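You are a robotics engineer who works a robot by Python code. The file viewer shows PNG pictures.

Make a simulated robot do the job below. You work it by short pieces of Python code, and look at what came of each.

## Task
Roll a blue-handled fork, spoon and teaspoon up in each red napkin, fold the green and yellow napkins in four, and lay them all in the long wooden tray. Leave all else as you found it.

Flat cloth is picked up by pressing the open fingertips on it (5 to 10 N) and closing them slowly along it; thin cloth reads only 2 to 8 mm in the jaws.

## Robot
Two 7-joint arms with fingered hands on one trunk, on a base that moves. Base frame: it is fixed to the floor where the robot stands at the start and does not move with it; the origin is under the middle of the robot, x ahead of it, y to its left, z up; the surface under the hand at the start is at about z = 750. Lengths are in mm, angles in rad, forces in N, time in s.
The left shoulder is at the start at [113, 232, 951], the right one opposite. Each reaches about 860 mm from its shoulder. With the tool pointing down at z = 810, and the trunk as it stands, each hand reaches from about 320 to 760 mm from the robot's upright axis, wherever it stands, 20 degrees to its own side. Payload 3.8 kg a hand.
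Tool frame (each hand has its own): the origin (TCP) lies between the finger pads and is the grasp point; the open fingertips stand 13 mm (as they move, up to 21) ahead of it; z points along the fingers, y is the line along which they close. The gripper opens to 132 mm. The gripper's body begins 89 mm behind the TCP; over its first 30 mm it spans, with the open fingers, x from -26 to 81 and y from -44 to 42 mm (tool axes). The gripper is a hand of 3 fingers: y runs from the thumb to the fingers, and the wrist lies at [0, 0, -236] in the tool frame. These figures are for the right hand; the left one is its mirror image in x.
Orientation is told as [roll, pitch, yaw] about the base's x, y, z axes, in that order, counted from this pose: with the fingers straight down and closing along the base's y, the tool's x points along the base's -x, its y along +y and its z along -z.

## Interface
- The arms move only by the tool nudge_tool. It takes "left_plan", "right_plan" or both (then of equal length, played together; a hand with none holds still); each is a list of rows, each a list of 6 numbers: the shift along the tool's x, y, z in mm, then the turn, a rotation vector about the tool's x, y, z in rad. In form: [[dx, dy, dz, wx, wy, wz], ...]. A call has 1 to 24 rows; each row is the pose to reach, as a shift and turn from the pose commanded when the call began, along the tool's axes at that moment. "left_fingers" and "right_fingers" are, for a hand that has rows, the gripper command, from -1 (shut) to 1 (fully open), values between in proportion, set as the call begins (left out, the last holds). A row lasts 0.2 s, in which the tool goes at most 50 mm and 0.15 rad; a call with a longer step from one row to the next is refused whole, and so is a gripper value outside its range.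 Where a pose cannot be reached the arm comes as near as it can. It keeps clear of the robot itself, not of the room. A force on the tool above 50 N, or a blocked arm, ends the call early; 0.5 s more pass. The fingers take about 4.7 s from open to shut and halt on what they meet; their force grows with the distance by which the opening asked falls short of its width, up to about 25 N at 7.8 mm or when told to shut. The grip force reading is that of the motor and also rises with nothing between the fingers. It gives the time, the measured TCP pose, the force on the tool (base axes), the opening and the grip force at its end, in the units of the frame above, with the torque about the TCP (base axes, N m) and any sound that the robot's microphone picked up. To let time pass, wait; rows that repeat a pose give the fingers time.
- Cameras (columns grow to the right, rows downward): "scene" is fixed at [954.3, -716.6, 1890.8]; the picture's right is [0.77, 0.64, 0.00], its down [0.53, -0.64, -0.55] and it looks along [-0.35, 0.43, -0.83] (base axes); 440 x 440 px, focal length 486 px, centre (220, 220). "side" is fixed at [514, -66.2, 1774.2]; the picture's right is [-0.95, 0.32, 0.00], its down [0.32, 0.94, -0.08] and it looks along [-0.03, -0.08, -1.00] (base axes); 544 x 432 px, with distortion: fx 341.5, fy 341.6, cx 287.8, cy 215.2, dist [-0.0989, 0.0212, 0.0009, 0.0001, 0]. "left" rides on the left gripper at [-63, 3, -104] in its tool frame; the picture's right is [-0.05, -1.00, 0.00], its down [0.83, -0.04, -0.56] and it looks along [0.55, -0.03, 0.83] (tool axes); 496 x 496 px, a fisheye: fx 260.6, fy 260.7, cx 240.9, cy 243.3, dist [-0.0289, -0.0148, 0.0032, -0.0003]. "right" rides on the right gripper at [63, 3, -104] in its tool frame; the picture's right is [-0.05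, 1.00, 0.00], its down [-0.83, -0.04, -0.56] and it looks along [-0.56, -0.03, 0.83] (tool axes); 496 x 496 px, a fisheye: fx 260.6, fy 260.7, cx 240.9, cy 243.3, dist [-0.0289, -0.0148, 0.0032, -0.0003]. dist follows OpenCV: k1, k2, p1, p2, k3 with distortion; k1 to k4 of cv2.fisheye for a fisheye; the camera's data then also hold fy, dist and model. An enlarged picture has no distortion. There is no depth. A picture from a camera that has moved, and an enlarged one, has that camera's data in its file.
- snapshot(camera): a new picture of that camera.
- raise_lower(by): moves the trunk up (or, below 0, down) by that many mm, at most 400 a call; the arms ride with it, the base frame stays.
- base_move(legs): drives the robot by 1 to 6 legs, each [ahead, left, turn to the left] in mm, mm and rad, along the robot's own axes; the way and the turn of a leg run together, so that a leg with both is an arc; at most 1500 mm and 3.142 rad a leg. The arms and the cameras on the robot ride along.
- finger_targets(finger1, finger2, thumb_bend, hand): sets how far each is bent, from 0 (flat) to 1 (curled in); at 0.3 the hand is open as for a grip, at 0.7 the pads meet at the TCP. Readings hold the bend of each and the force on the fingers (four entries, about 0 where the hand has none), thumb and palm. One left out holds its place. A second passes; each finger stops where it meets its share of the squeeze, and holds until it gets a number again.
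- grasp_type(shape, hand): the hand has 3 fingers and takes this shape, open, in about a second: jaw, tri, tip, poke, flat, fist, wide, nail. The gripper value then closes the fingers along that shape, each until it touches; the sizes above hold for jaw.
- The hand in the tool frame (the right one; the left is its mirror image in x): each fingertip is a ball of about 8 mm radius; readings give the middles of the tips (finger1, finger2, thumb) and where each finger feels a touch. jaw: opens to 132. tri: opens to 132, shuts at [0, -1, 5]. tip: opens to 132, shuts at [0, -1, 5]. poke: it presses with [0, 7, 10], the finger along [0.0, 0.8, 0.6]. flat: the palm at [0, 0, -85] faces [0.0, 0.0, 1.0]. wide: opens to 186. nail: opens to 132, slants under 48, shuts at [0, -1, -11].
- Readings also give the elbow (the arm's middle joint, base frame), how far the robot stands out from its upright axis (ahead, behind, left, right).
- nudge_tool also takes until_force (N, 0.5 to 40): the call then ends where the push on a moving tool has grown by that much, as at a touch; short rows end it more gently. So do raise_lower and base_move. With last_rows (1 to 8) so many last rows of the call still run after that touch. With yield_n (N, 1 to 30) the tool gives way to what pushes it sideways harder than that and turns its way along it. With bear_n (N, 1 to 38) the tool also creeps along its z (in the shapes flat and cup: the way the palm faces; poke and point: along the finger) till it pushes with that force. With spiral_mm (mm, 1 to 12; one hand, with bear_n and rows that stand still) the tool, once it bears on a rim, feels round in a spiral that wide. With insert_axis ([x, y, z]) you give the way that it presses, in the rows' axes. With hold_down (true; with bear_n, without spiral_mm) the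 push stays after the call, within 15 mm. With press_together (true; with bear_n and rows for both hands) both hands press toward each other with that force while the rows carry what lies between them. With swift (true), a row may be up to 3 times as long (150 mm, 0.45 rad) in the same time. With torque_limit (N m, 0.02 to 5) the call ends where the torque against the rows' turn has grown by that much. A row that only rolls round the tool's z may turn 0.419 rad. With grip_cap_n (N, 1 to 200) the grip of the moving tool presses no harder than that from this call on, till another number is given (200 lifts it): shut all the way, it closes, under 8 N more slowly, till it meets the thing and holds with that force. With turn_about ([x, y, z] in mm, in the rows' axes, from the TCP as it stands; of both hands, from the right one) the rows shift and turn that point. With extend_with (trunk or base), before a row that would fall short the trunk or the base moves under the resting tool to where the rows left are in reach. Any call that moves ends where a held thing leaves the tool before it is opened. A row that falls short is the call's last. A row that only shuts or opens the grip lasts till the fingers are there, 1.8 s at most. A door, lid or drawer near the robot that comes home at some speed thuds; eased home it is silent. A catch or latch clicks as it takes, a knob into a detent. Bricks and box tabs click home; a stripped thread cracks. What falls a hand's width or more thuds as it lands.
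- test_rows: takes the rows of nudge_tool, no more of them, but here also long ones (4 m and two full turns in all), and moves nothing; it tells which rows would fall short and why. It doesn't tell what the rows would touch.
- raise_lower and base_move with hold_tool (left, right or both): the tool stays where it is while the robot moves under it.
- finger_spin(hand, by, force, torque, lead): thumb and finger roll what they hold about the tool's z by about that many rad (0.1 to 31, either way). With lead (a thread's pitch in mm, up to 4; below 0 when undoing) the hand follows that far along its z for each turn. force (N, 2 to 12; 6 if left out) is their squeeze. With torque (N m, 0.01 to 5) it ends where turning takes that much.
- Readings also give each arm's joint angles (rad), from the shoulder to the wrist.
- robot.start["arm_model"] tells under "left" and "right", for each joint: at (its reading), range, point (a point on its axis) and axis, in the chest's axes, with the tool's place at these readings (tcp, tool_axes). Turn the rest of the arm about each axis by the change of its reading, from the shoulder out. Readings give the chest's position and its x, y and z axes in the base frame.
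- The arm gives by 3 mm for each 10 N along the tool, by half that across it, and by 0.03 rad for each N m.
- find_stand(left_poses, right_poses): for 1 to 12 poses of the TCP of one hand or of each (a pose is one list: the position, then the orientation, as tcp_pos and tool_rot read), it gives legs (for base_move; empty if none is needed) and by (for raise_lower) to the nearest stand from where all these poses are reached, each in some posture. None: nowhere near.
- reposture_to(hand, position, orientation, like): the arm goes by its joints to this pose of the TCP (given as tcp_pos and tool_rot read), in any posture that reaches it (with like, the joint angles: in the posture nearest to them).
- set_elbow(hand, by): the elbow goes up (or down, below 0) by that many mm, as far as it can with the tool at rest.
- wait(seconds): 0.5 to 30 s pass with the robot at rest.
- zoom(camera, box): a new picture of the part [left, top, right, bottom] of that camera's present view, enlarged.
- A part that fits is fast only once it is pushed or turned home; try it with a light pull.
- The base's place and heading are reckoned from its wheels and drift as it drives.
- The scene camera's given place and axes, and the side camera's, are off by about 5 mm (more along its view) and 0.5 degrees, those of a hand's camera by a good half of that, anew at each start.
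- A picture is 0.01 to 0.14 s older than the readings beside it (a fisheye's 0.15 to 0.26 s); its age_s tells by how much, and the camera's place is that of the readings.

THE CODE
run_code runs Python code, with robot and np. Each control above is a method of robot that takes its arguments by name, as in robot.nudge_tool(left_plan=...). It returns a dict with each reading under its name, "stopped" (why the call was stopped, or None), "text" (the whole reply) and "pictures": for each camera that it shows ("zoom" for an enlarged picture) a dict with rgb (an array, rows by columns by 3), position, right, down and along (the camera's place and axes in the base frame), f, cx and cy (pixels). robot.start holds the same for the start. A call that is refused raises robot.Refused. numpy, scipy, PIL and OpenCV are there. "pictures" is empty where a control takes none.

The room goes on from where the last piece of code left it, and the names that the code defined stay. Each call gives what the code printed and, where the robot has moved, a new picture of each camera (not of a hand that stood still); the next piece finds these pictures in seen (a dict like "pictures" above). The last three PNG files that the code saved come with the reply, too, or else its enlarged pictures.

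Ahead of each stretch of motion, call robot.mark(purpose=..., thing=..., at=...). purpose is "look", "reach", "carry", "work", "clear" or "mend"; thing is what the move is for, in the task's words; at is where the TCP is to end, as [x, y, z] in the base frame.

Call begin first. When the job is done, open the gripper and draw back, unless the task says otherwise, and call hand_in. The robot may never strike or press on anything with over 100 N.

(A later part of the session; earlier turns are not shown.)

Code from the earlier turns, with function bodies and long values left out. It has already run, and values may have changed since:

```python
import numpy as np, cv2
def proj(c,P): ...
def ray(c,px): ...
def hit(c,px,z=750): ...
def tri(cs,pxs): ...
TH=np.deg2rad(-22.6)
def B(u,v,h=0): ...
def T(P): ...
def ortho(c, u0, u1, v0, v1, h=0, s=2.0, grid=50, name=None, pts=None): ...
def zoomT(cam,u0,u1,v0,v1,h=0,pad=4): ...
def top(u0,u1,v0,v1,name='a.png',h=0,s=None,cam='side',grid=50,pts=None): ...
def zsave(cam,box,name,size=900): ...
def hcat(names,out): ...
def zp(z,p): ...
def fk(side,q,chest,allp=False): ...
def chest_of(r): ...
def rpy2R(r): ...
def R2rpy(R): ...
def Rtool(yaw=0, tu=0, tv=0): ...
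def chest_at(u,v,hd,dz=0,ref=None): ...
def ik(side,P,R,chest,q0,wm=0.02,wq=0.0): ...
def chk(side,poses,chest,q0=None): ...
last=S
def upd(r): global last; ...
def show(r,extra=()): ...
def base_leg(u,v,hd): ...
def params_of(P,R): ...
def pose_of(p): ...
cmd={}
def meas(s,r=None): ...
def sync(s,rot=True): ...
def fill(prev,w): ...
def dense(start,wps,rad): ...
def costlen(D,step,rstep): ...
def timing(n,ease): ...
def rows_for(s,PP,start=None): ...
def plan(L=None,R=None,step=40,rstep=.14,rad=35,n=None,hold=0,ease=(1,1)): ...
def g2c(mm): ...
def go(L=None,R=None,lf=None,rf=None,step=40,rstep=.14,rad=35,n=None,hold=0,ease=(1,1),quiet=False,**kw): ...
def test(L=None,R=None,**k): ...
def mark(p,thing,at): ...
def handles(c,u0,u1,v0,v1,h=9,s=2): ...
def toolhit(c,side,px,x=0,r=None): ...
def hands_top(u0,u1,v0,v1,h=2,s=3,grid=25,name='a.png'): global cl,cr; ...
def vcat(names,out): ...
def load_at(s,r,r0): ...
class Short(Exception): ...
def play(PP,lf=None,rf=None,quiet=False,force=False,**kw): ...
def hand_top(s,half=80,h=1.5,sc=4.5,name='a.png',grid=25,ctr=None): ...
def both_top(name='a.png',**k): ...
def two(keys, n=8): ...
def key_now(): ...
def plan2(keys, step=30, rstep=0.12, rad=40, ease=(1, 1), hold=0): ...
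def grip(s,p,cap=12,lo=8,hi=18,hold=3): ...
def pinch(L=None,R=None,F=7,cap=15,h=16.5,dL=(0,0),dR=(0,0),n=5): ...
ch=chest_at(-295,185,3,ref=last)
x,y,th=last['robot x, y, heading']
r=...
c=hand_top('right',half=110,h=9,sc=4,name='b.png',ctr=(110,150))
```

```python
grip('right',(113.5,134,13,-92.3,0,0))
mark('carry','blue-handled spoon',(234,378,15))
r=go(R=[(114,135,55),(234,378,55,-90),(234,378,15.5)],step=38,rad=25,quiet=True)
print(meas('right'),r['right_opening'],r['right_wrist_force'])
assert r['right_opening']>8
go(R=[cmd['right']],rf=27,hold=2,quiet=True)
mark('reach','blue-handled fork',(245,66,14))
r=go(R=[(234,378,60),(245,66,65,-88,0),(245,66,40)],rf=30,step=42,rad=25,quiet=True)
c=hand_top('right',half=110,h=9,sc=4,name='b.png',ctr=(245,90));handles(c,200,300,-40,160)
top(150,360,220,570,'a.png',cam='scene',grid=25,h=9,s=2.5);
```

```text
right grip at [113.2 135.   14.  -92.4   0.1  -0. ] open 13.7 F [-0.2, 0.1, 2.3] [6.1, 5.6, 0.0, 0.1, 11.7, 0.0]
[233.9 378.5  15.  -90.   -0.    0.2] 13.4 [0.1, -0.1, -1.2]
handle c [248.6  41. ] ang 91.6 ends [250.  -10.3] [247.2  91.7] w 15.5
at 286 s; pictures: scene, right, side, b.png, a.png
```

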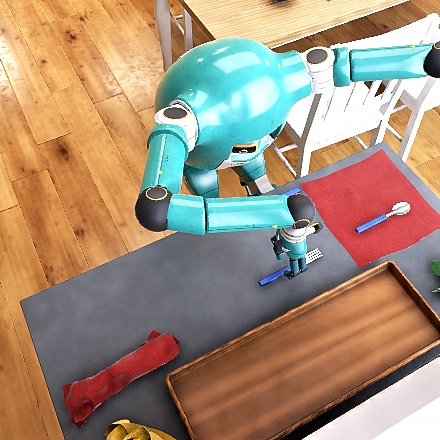

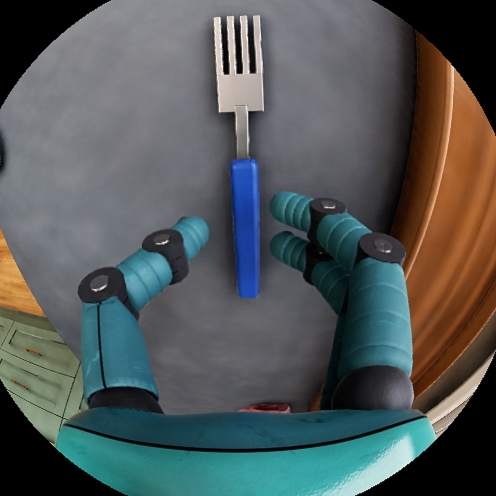

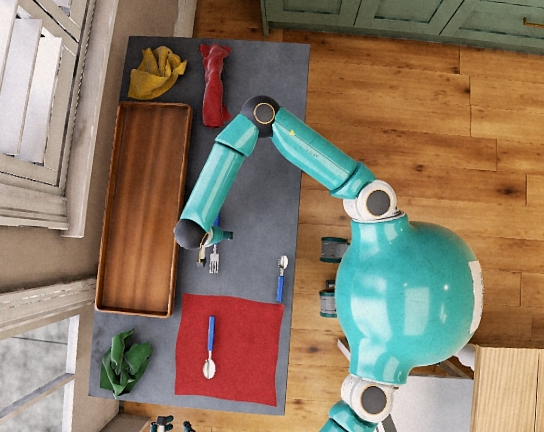

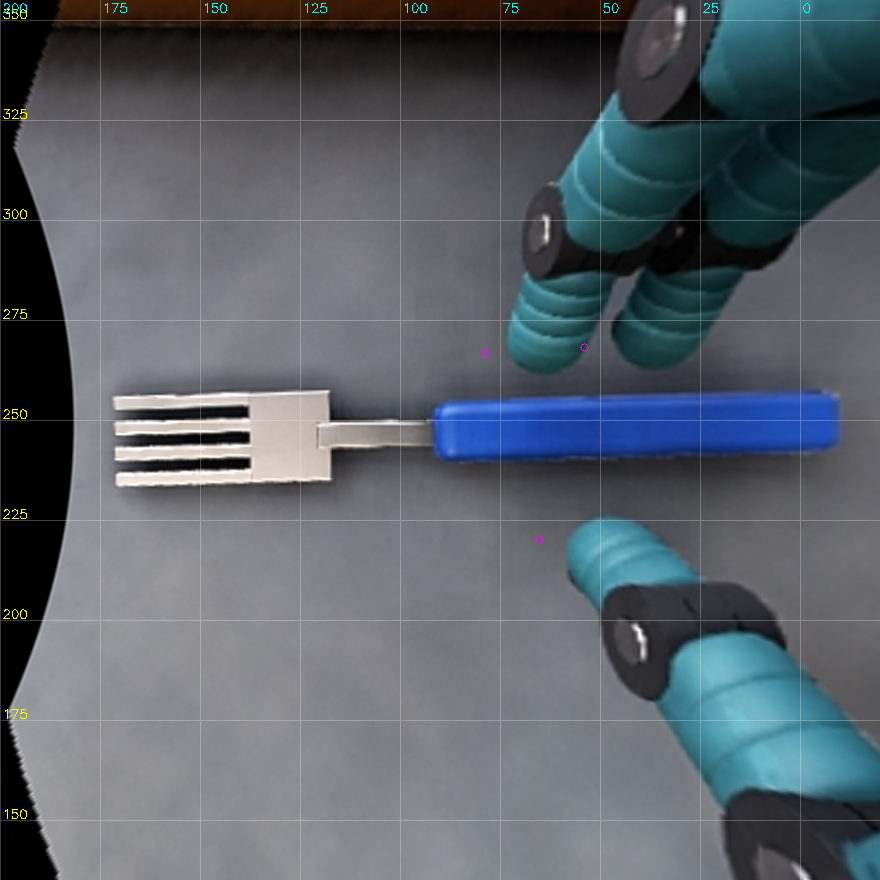

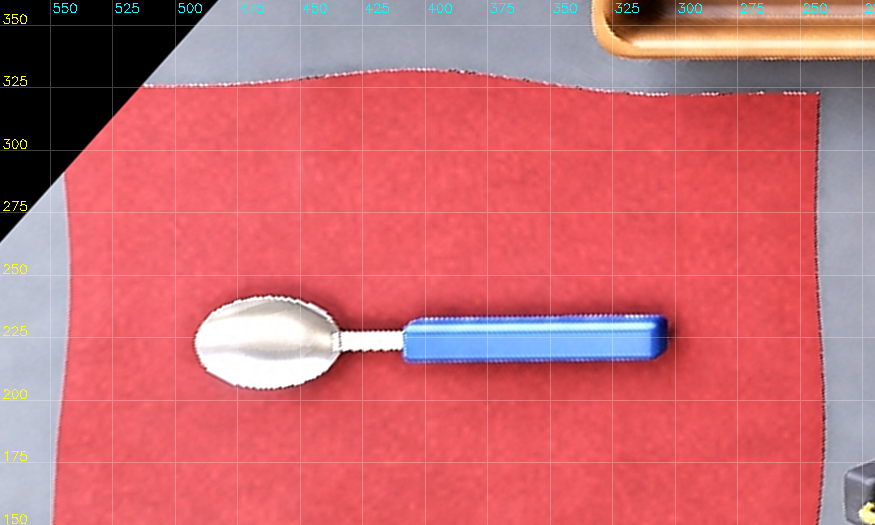

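```python
grip('right',(247.7,66,13,-88.4,0,0))
mark('carry','blue-handled fork',(217,378,24))
r=go(R=[(247,68,55),(216.5,378,58,-90,-8),(217,378,24,-91,-12)],step=38,rad=25,quiet=True)
print(meas('right'),r['right_opening'],r['right_wrist_force'])
assert r['right_opening']>8
c=hand_top('right',half=100,h=11,sc=4.5,name='b.png',ctr=(225,400))
test(R=[(214,378,62,-91,-8),(120,290,85,0,0),(47,190,70,88,0),(47,190,40,88,0)],step=40,rad=25)
```

```text
right grip at [247.2  66.6  14.  -88.4  -0.1  -0. ] open 13.4 F [0.0, 0.4, 1.9] [5.1, 6.2, 0.1, 0.0, 12.4, 0.1]
[217.3 378.4  23.8 -91.1 -11.8  -0.2] 13.2 [0.0, -0.1, -1.0]
N 25 every row is in reach
right fingertips at the last pose, as now bent (base frame): [[564.0, 32.0, 785.0], [575.0, 53.0, 785.0], [595.0, 31.0, 786.0]]
at 292 s; pictures: scene, right, side, b.png
```

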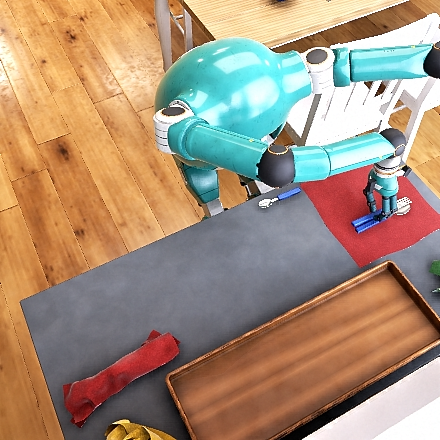

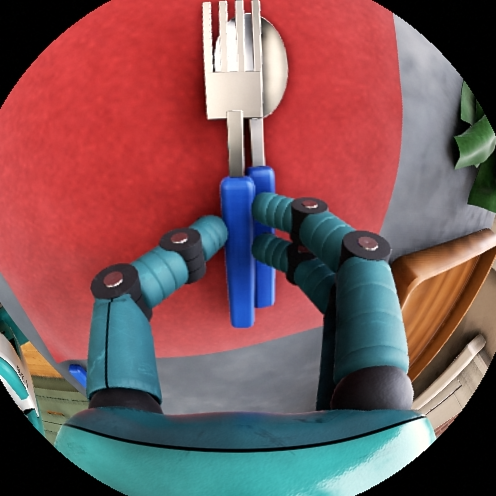

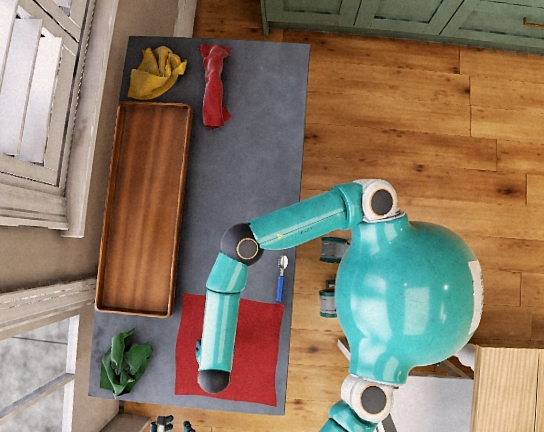

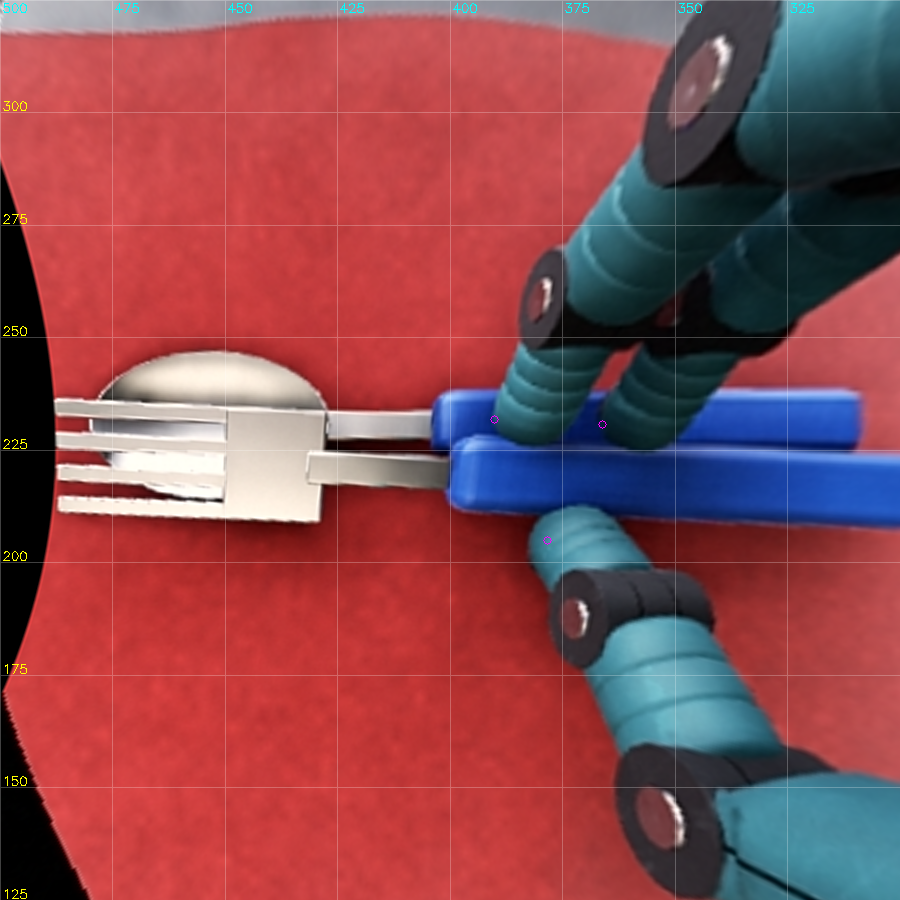

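```python
go(R=[(215,378,23.5,-89.5,-12)],n=2,quiet=True)
go(R=[cmd['right']],rf=23,hold=1,quiet=True)
mark('reach','blue-handled teaspoon',(46,188,14))
r=go(R=[(212,378,62,-89,-8),(120,290,85,0,0),(46,188,70,88,0),(46,188,40,88,0)],rf=30,step=40,rad=25,rstep=.145,quiet=True)
print(meas('right'))
c=hand_top('right',half=90,h=9,sc=4.5,name='b.png',ctr=(50,180));handles(c,0,100,100,260)
top(150,360,220,570,'a.png',cam='scene',grid=25,h=9,s=2.5);
```

```text
[ 45.7 188.1  40.1  88.    0.1  -0. ]
handle c [ 43.8 208.1] ang 87.8 ends [ 42.4 171.3] [ 45.2 244.7] w 15.5
at 300 s; pictures: scene, right, side, b.png, a.png
```

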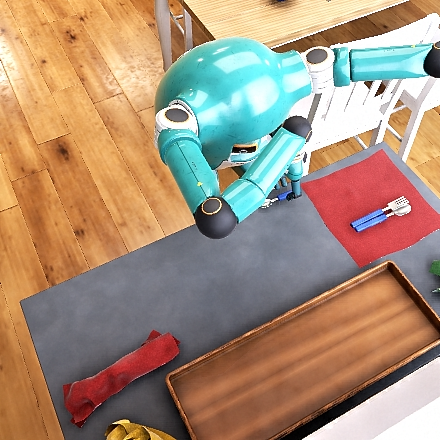

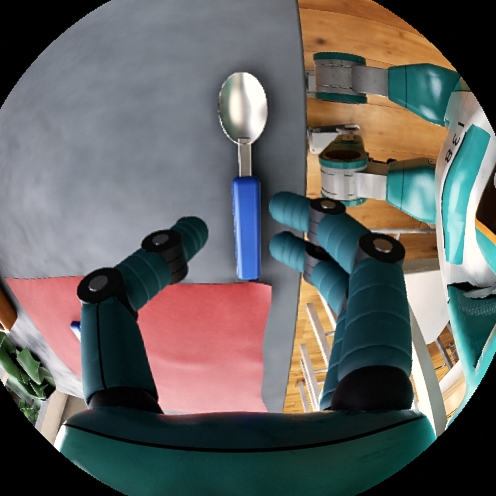

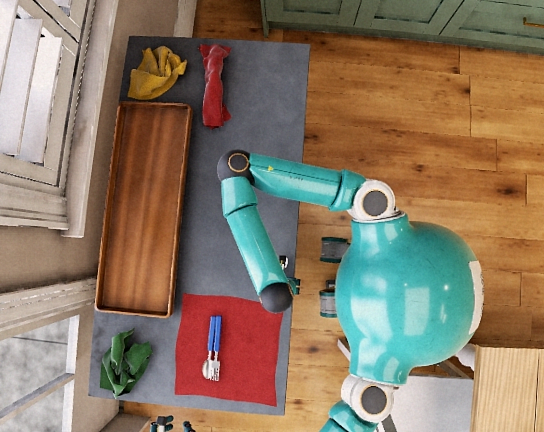

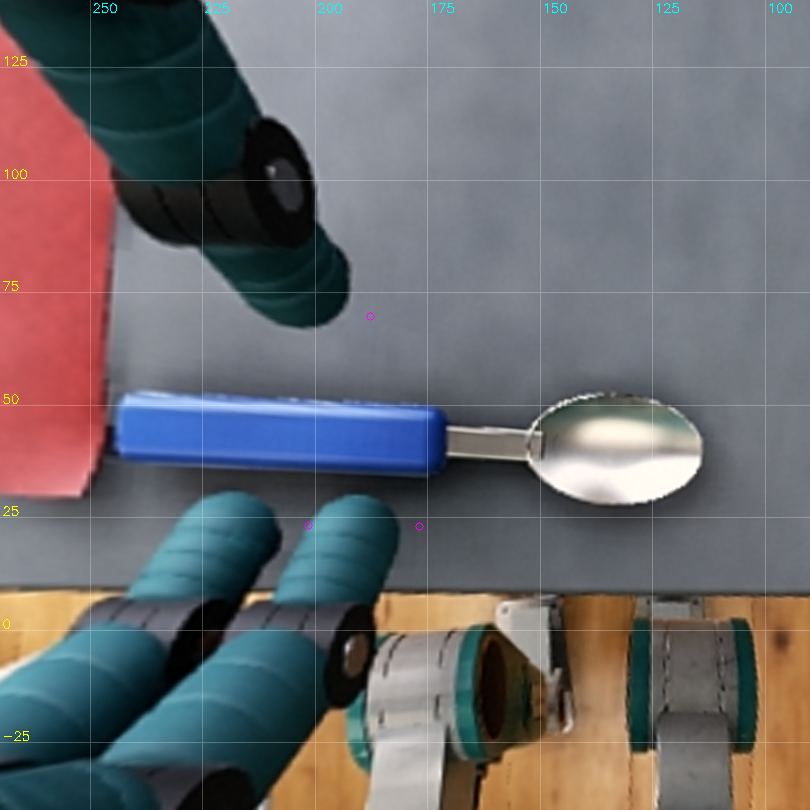

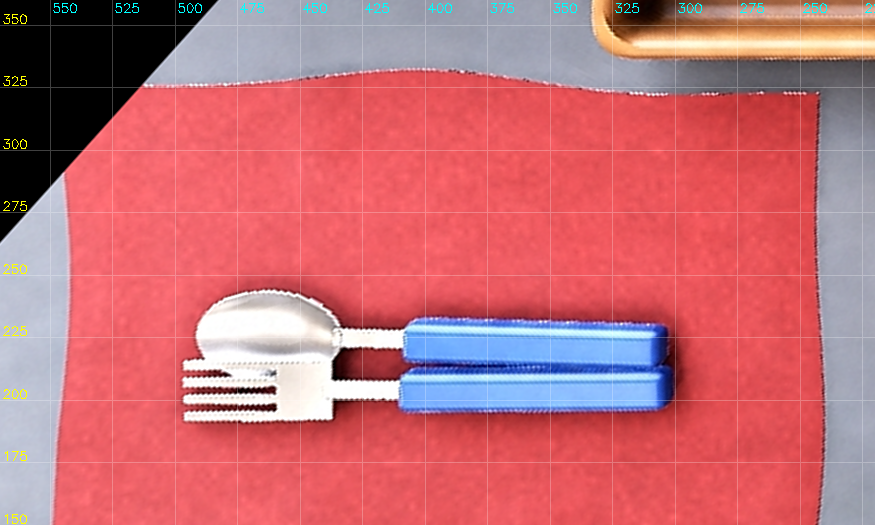

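```python
grip('right',(43.4,189,13,87.8,0,0))
mark('carry','blue-handled teaspoon',(223,370,27))
r=go(R=[(45,190,58,87.8),(130,280,75,0,0),(222.5,370,62,-90,0),(222.5,370,27.5)],step=38,rad=25,rstep=.145,quiet=True)
print(meas('right'),r['right_opening'],r['right_wrist_force'])
c=hand_top('right',half=100,h=14,sc=4.5,name='b.png',ctr=(225,400))
```

```text
right grip at [ 42.8 189.6  14.3  88.    0.1  -0. ] open 13.4 F [-0.3, 0.3, 2.6] [7.0, 6.3, 0.0, 0.1, 10.6, 0.0]
[222.9 370.7  27.  -89.9  -0.1  -0.1] 13.0 [0.1, 0.1, -0.9]
at 308 s; pictures: scene, right, side, b.png
```

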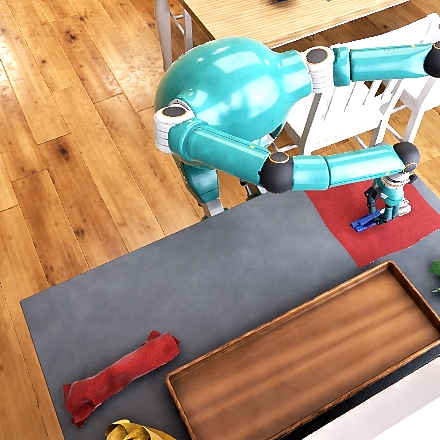

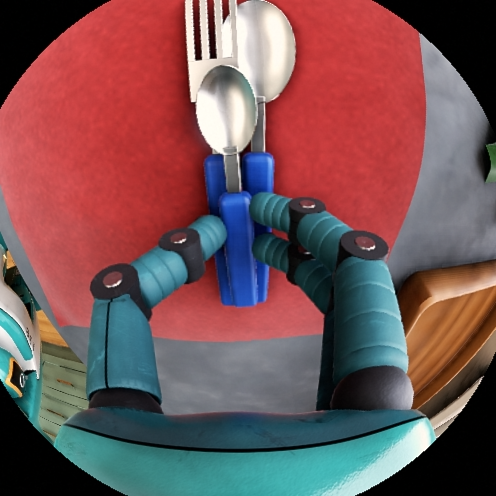

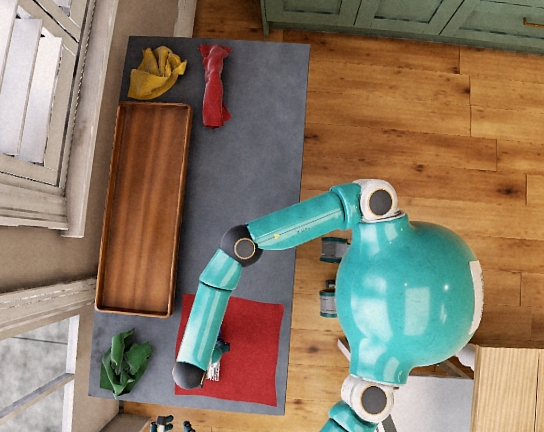

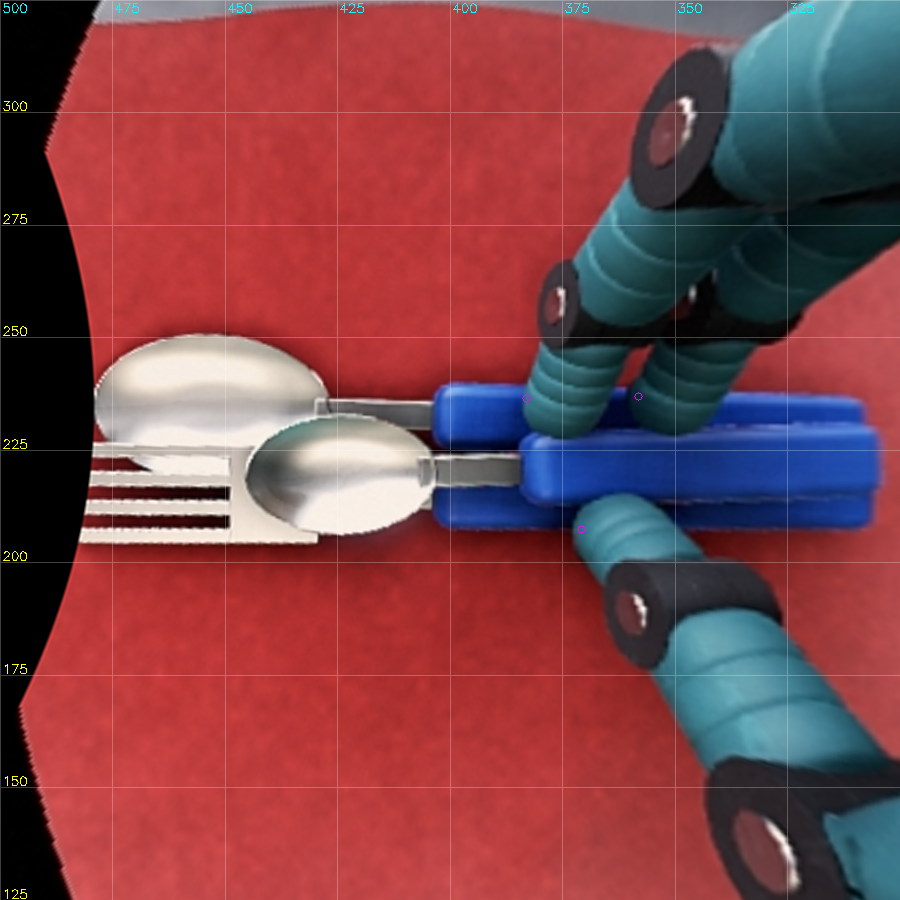

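```python
mark('clear','blue-handled teaspoon',(223,370,65))
go(R=[(223.5,370,27,-91,0)],n=1,quiet=True)
go(R=[cmd['right']],rf=26,hold=2,quiet=True)
mark('reach','far corners of the left red napkin',(300,392,15))
r=go(R=[(223.5,370,72),(298,268,72,-90,0),(298,268,48)],L=[(295,545,100),(303,517,72,-90,0),(303,517,48)],lf=26,rf=26,step=30,rad=25,quiet=True)
print(meas('left'),meas('right'))
both_top(half=70)
top(150,380,200,570,'c.png',cam='scene',grid=25,h=5,s=2.5);
```

```text
[303.7 517.1  47.8 -90.1  -0.   -0. ] [298.  268.4  47.6 -90.   -0.1  -0.1]
at 312 s; pictures: scene, right, left, side, a.png, c.png
```

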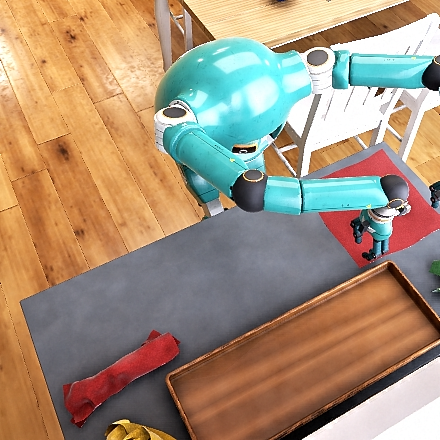

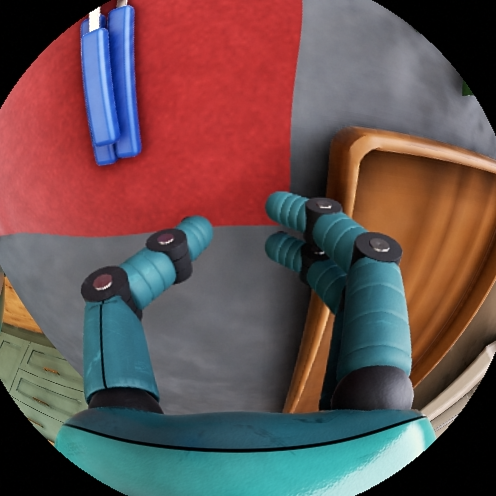

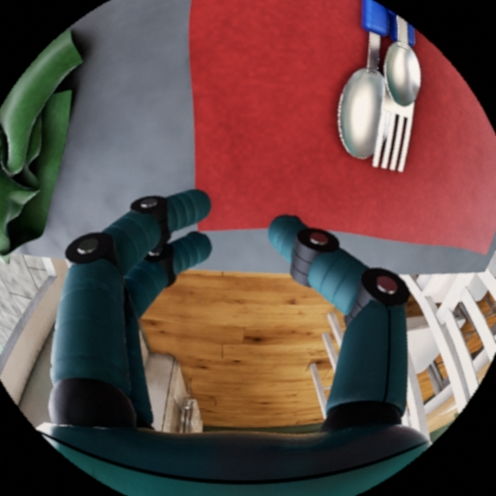

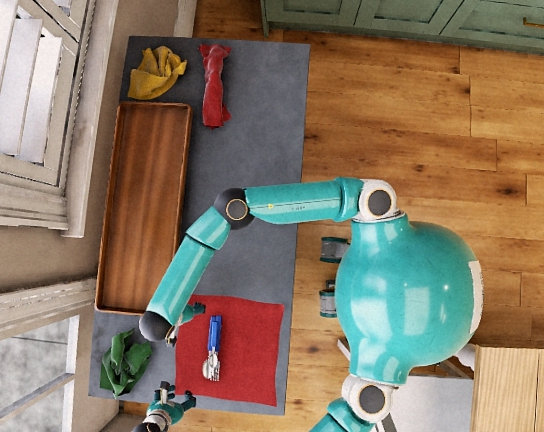

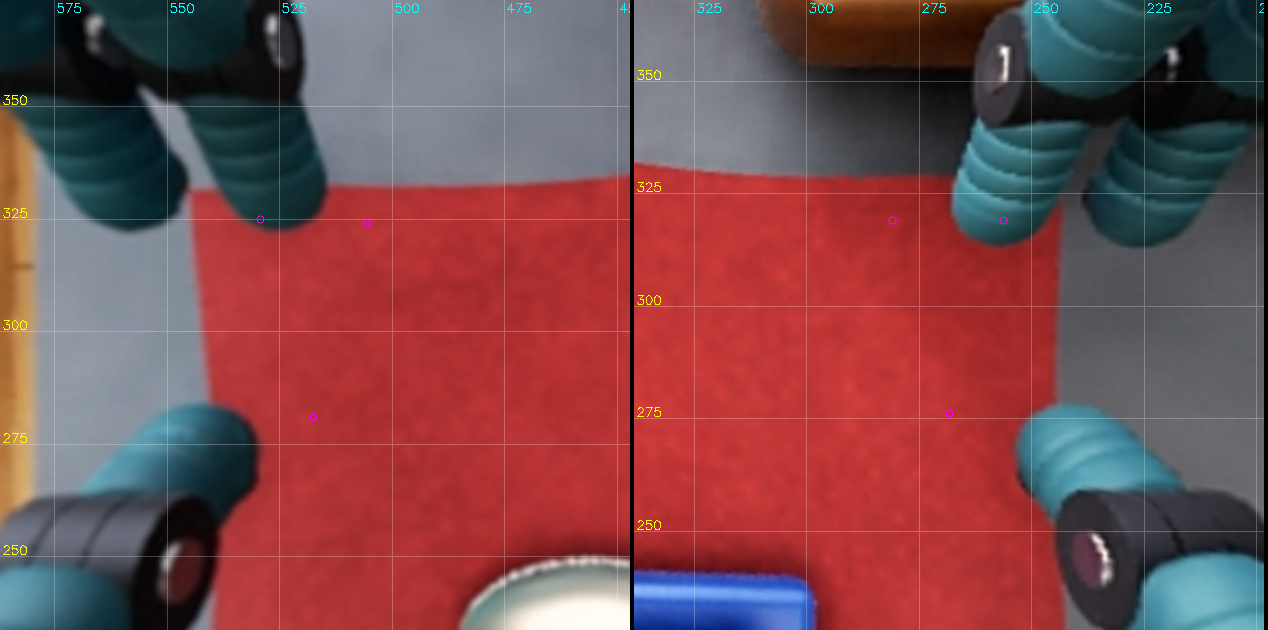

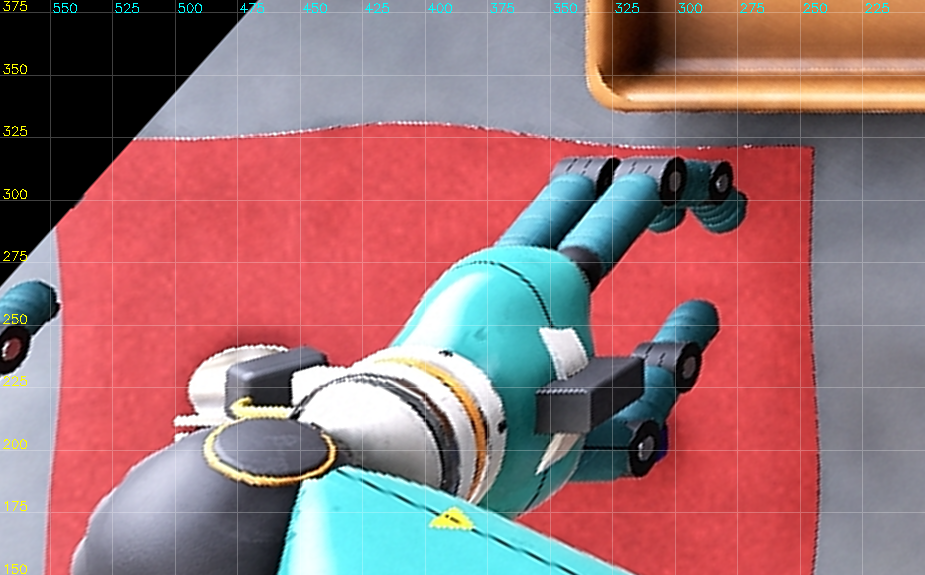

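```python
mark('work','far corners of the left red napkin',(292,393,14))
pinch(L=(304,516,-90,0),R=(299.5,270,-90,0),dL=(-10,0),dR=(-10,0),h=16.5)
r=go(L=[(287,515,42,-90,-8)],R=[(283,271,42,-90,-8)],step=10,quiet=True)
print(r['left_grasp_force'],r['right_grasp_force'])
test(L=[(254,515,62,-90,-22),(220,515,56,-90,-38),(199,515,36,-90,-46)],R=[(251,271,62,-90,-22),(218,271,56,-90,-38),(197,271,36,-90,-46)],step=12,rad=20,rstep=.11)
top(150,380,200,570,'c.png',cam='side',grid=25,h=5,s=2.5);
```

```text
left dF [-0.2  0.9  5.6] dM [0.04, 0.06, -0.02] load centre du,dv -10 5
right dF [ 0.  -0.6  9.3] dM [-0.055, -0.077, 0.0] load centre du,dv 8 -5
left [294.2 515.7  15.  -90.1  -0.3   0.2] [[-12.5, 7.9, 5.5], [12.6, 5.7, 5.3], [-0.3, -9.0, 4.2]] 4.7
right [289.8 270.9  15.2 -90.   -0.5  -0.2] [[12.2, 5.3, 7.0], [-12.3, 8.3, 6.2], [0.0, -8.5, 4.9]] 10.7
14.9 14.3
N 10 every row is in reach
left fingertips at the last pose, as now bent (base frame): [[849.0, 265.0, 784.0], [858.0, 287.0, 784.0], [845.0, 279.0, 776.0]]
right fingertips at the last pose, as now bent (base frame): [[763.0, 61.0, 783.0], [754.0, 39.0, 783.0], [749.0, 54.0, 773.0]]
at 318 s; pictures: scene, right, left, side, c.png
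```

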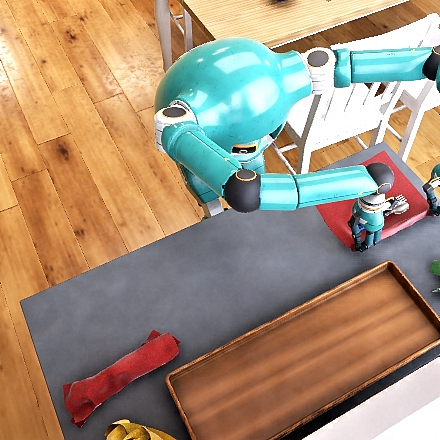

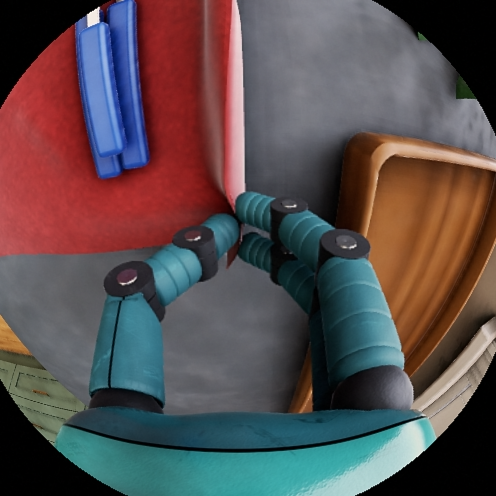

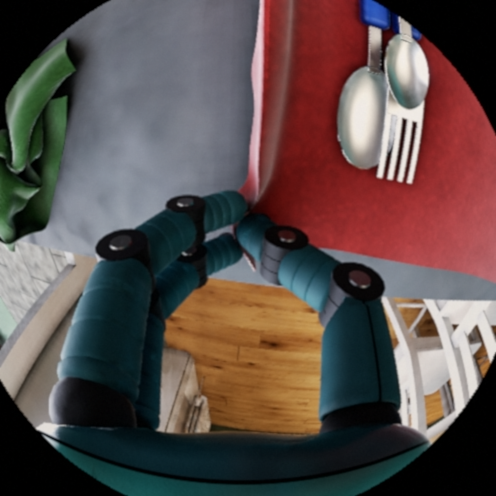

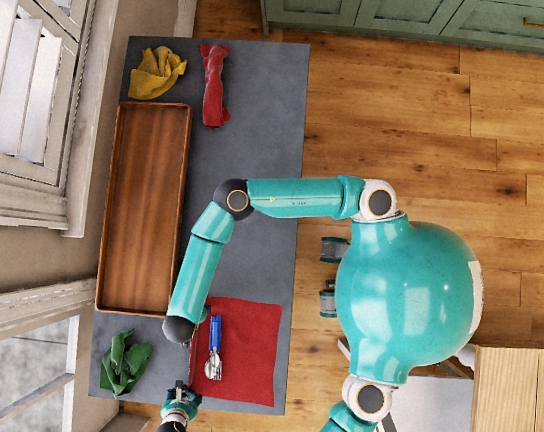

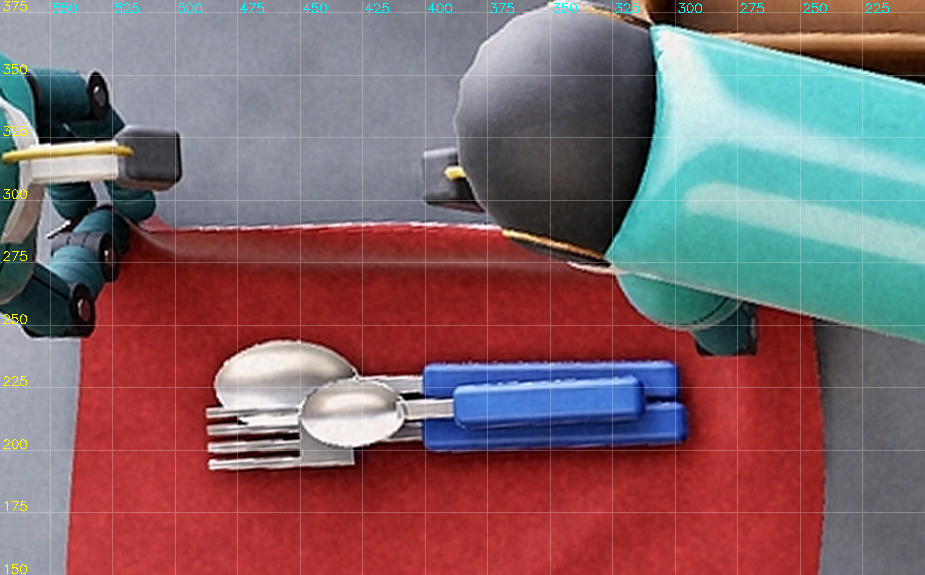

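```python
mark('work','left red napkin: turn the flap over the cutlery',(198,393,36))
r=go(L=[(254,515,62,-90,-22),(220,515,56,-90,-38),(199,515,36,-90,-46)],R=[(251,271,62,-90,-22),(218,271,56,-90,-38),(197,271,36,-90,-46)],step=12,rad=20,rstep=.11,quiet=True)
print(r['left_grasp_force'],r['right_grasp_force'],T(r['left_elbow']),r['left_joint angles'])
top(-20,340,200,570,'c.png',cam='side',grid=25,h=5,s=2.4);top(100,340,200,570,'b.png',cam='scene',grid=25,h=15,s=2.4);
```

```text
15.2 15.2 [-154.5  744.5  140. ] [0.496, 1.496, 0.309, 2.503, -2.197, 1.321, -2.122]
at 322 s; pictures: scene, right, left, side, c.png, b.png
```

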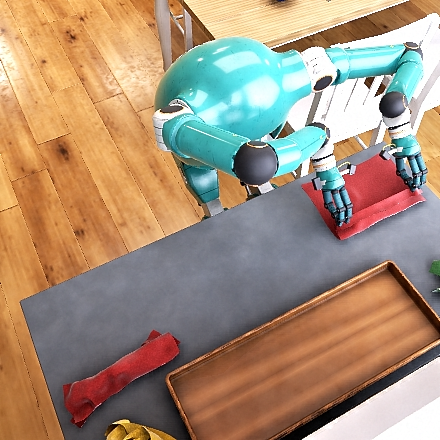

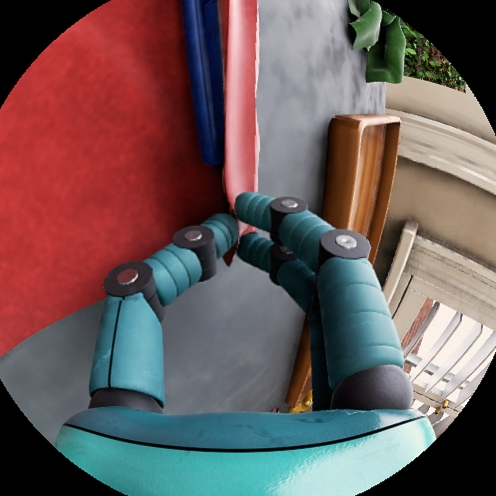

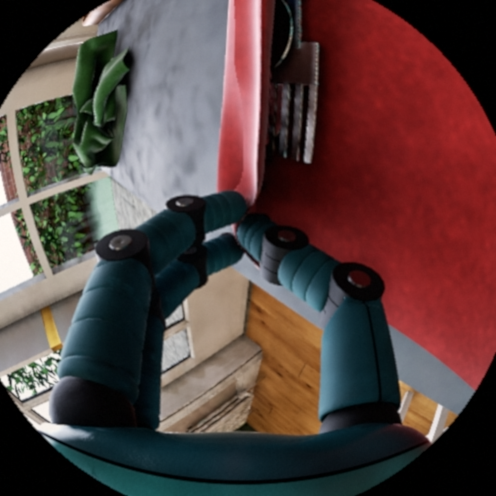

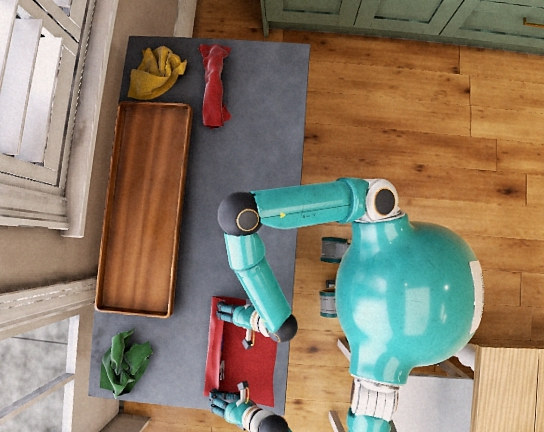

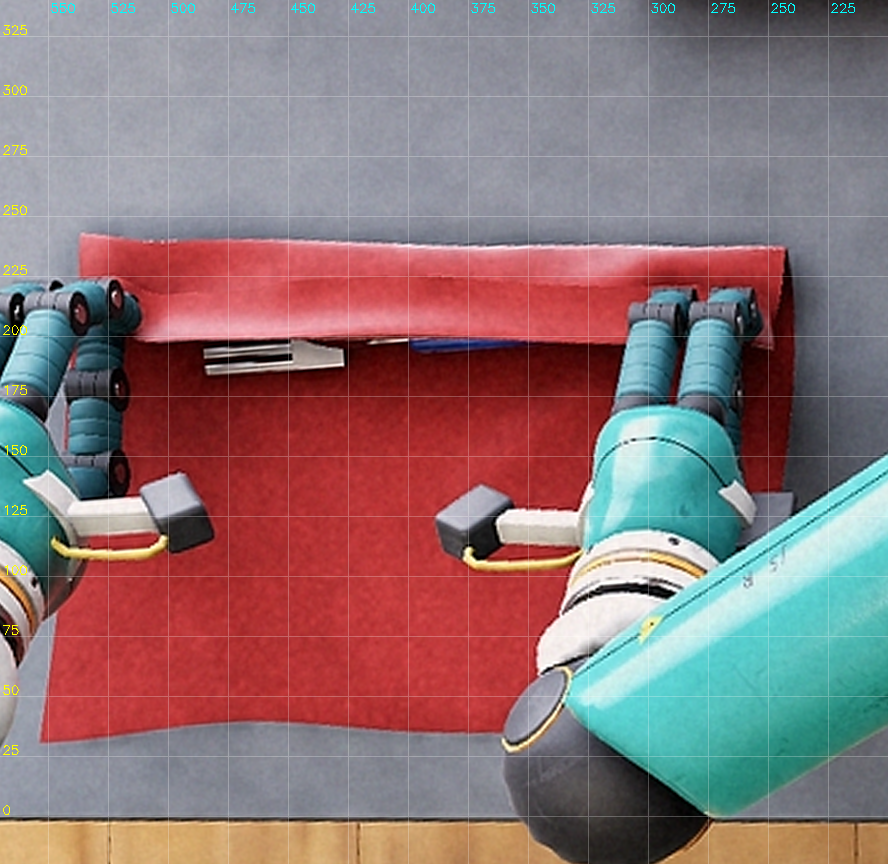

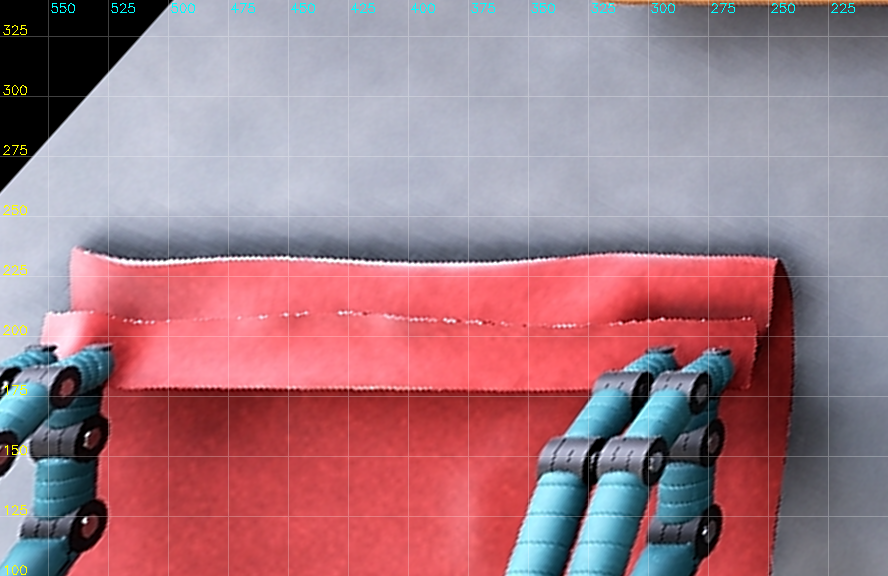

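```python
r=go(L=[(187,515,29,-90,-34)],R=[(185,271,29,-90,-34)],step=8,rstep=.08,quiet=True)
print(r['left_grasp_force'],r['right_grasp_force'],T(r['left_elbow']),r['left_joint angles'])
mark('clear','left red napkin',(150,393,70))
go(L=[cmd['left']+[0,0,1,0,0,0]],R=[cmd['right']+[0,0,1,0,0,0]],lf=20,rf=20,hold=3,quiet=True)
r=go(L=[(174,515,44,-90,-28),(140,517,72,-90,-6)],R=[(172,271,44,-90,-28),(138,273,72,-90,-6)],step=22,rad=20,lf=24,rf=24,quiet=True)
print(T(r['left_elbow']),r['left_joint angles'])
top(-20,340,200,570,'c.png',cam='side',grid=25,h=5,s=2.4);top(100,340,200,570,'b.png',cam='scene',grid=25,h=15,s=2.4);
```

```text
14.6 15.8 [-135.2  742.8  182.1] [0.628, 1.628, 0.211, 2.417, -1.929, 1.36, -2.143]
[-77.7 726.9 210.8] [1.332, 1.642, -0.253, 2.168, -1.368, 1.803, -2.239]
at 326 s; pictures: scene, right, left, side, c.png, b.png
```

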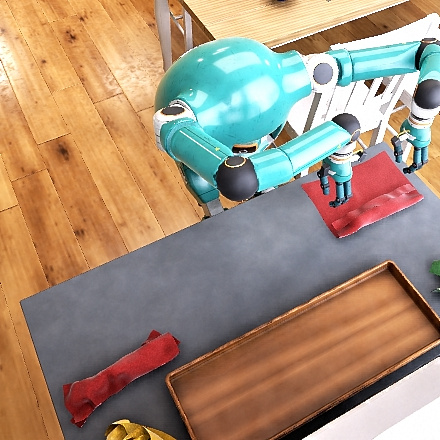

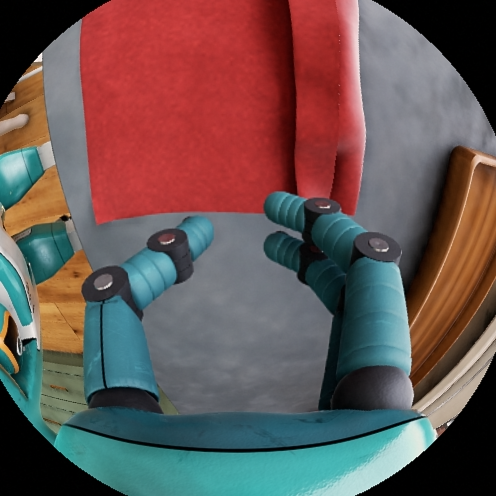

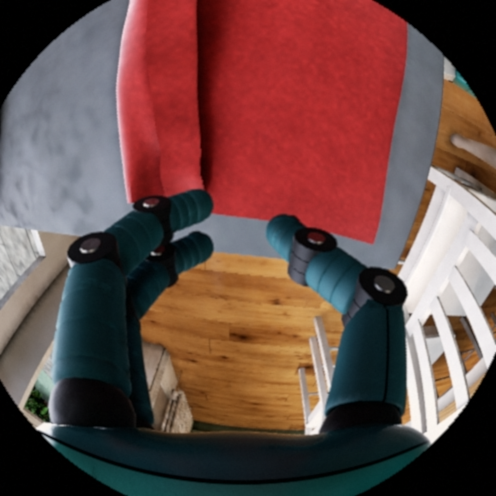

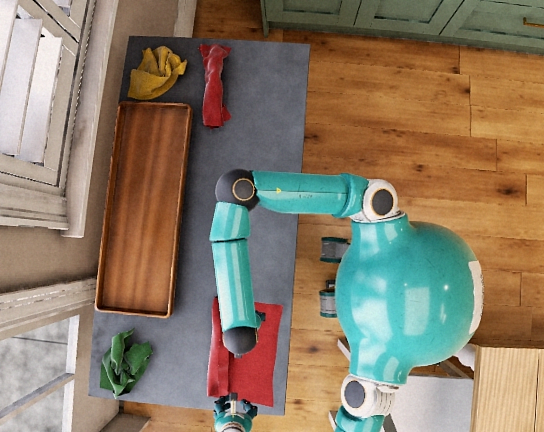

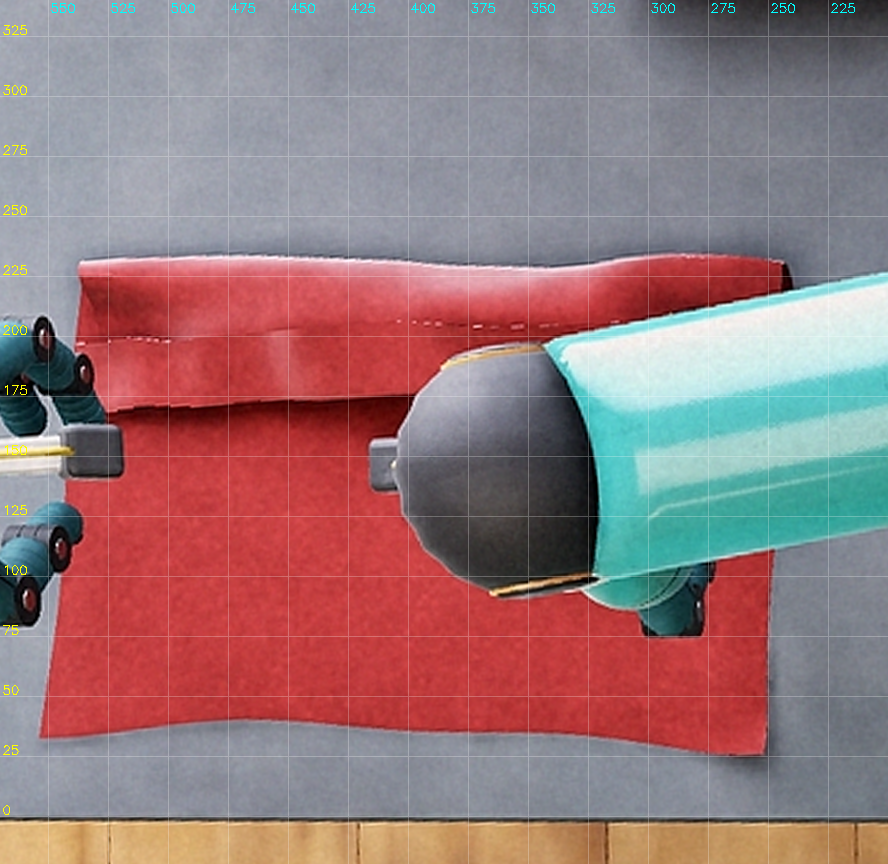

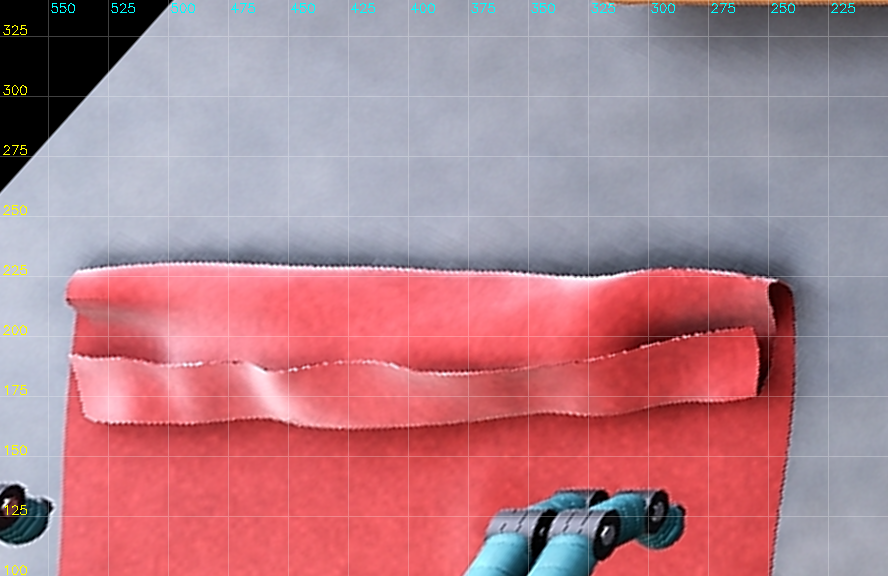

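```python
ch=chest_of(last)
chk('left',[(140,517,72,-90,-6),(100,520,65,-90,0),(58,524,45,-90,0),(58,524,14,-90,0),(120,520,110,-90,0),(200,520,120,-90,6),(290,520,21,-90,12)],ch,last['left_joint angles'])
zsave('side',[290,320,450,432],'a.png');zsave('scene',[270,10,440,190],'b.png')
hands_top(0,260,220,580,h=2,s=2,grid=25,name='c.png')
```

```text
left (140, 517, 72, -90, -6) [1.54, 1.75, -0.53, 2.18, -1.32, 1.68, -2.26] err 0 0.00 elbow [-90. 725. 245.]
left (100, 520, 65, -90, 0) [1.57, 1.85, -0.61, 2.24, -1.21, 1.66, -2.27] err 0 0.00 elbow [-112.  727.  264.]
left (58, 524, 45, -90, 0) [1.41, 2.07, -0.58, 2.39, -1.15, 1.44, -2.33] err 0 0.00 elbow [-166.  721.  308.]
left (58, 524, 14, -90, 0) [1.21, 2.09, -0.5, 2.41, -1.21, 1.32, -2.32] err 0 0.00 elbow [-161.  717.  313.]
left (120, 520, 110, -90, 0) [0.56, 2.24, 0.3, 2.03, -0.95, 1.46, -2.49] err 0 0.00 elbow [-132.  681.  363.]
left (200, 520, 120, -90, 6) [-0.13, 2.39, 0.88, 1.55, -0.94, 1.61, -2.64] err 0 0.00 elbow [-48. 642. 355.]
left (290, 520, 21, -90, 12) [-0.88, 2.56, 1.57, 1.16, -1.25, 1.69, -2.74] err 15 0.04 elbow [ 30. 616. 257.]
at 326 s; pictures: a.png, b.png, c.png
```

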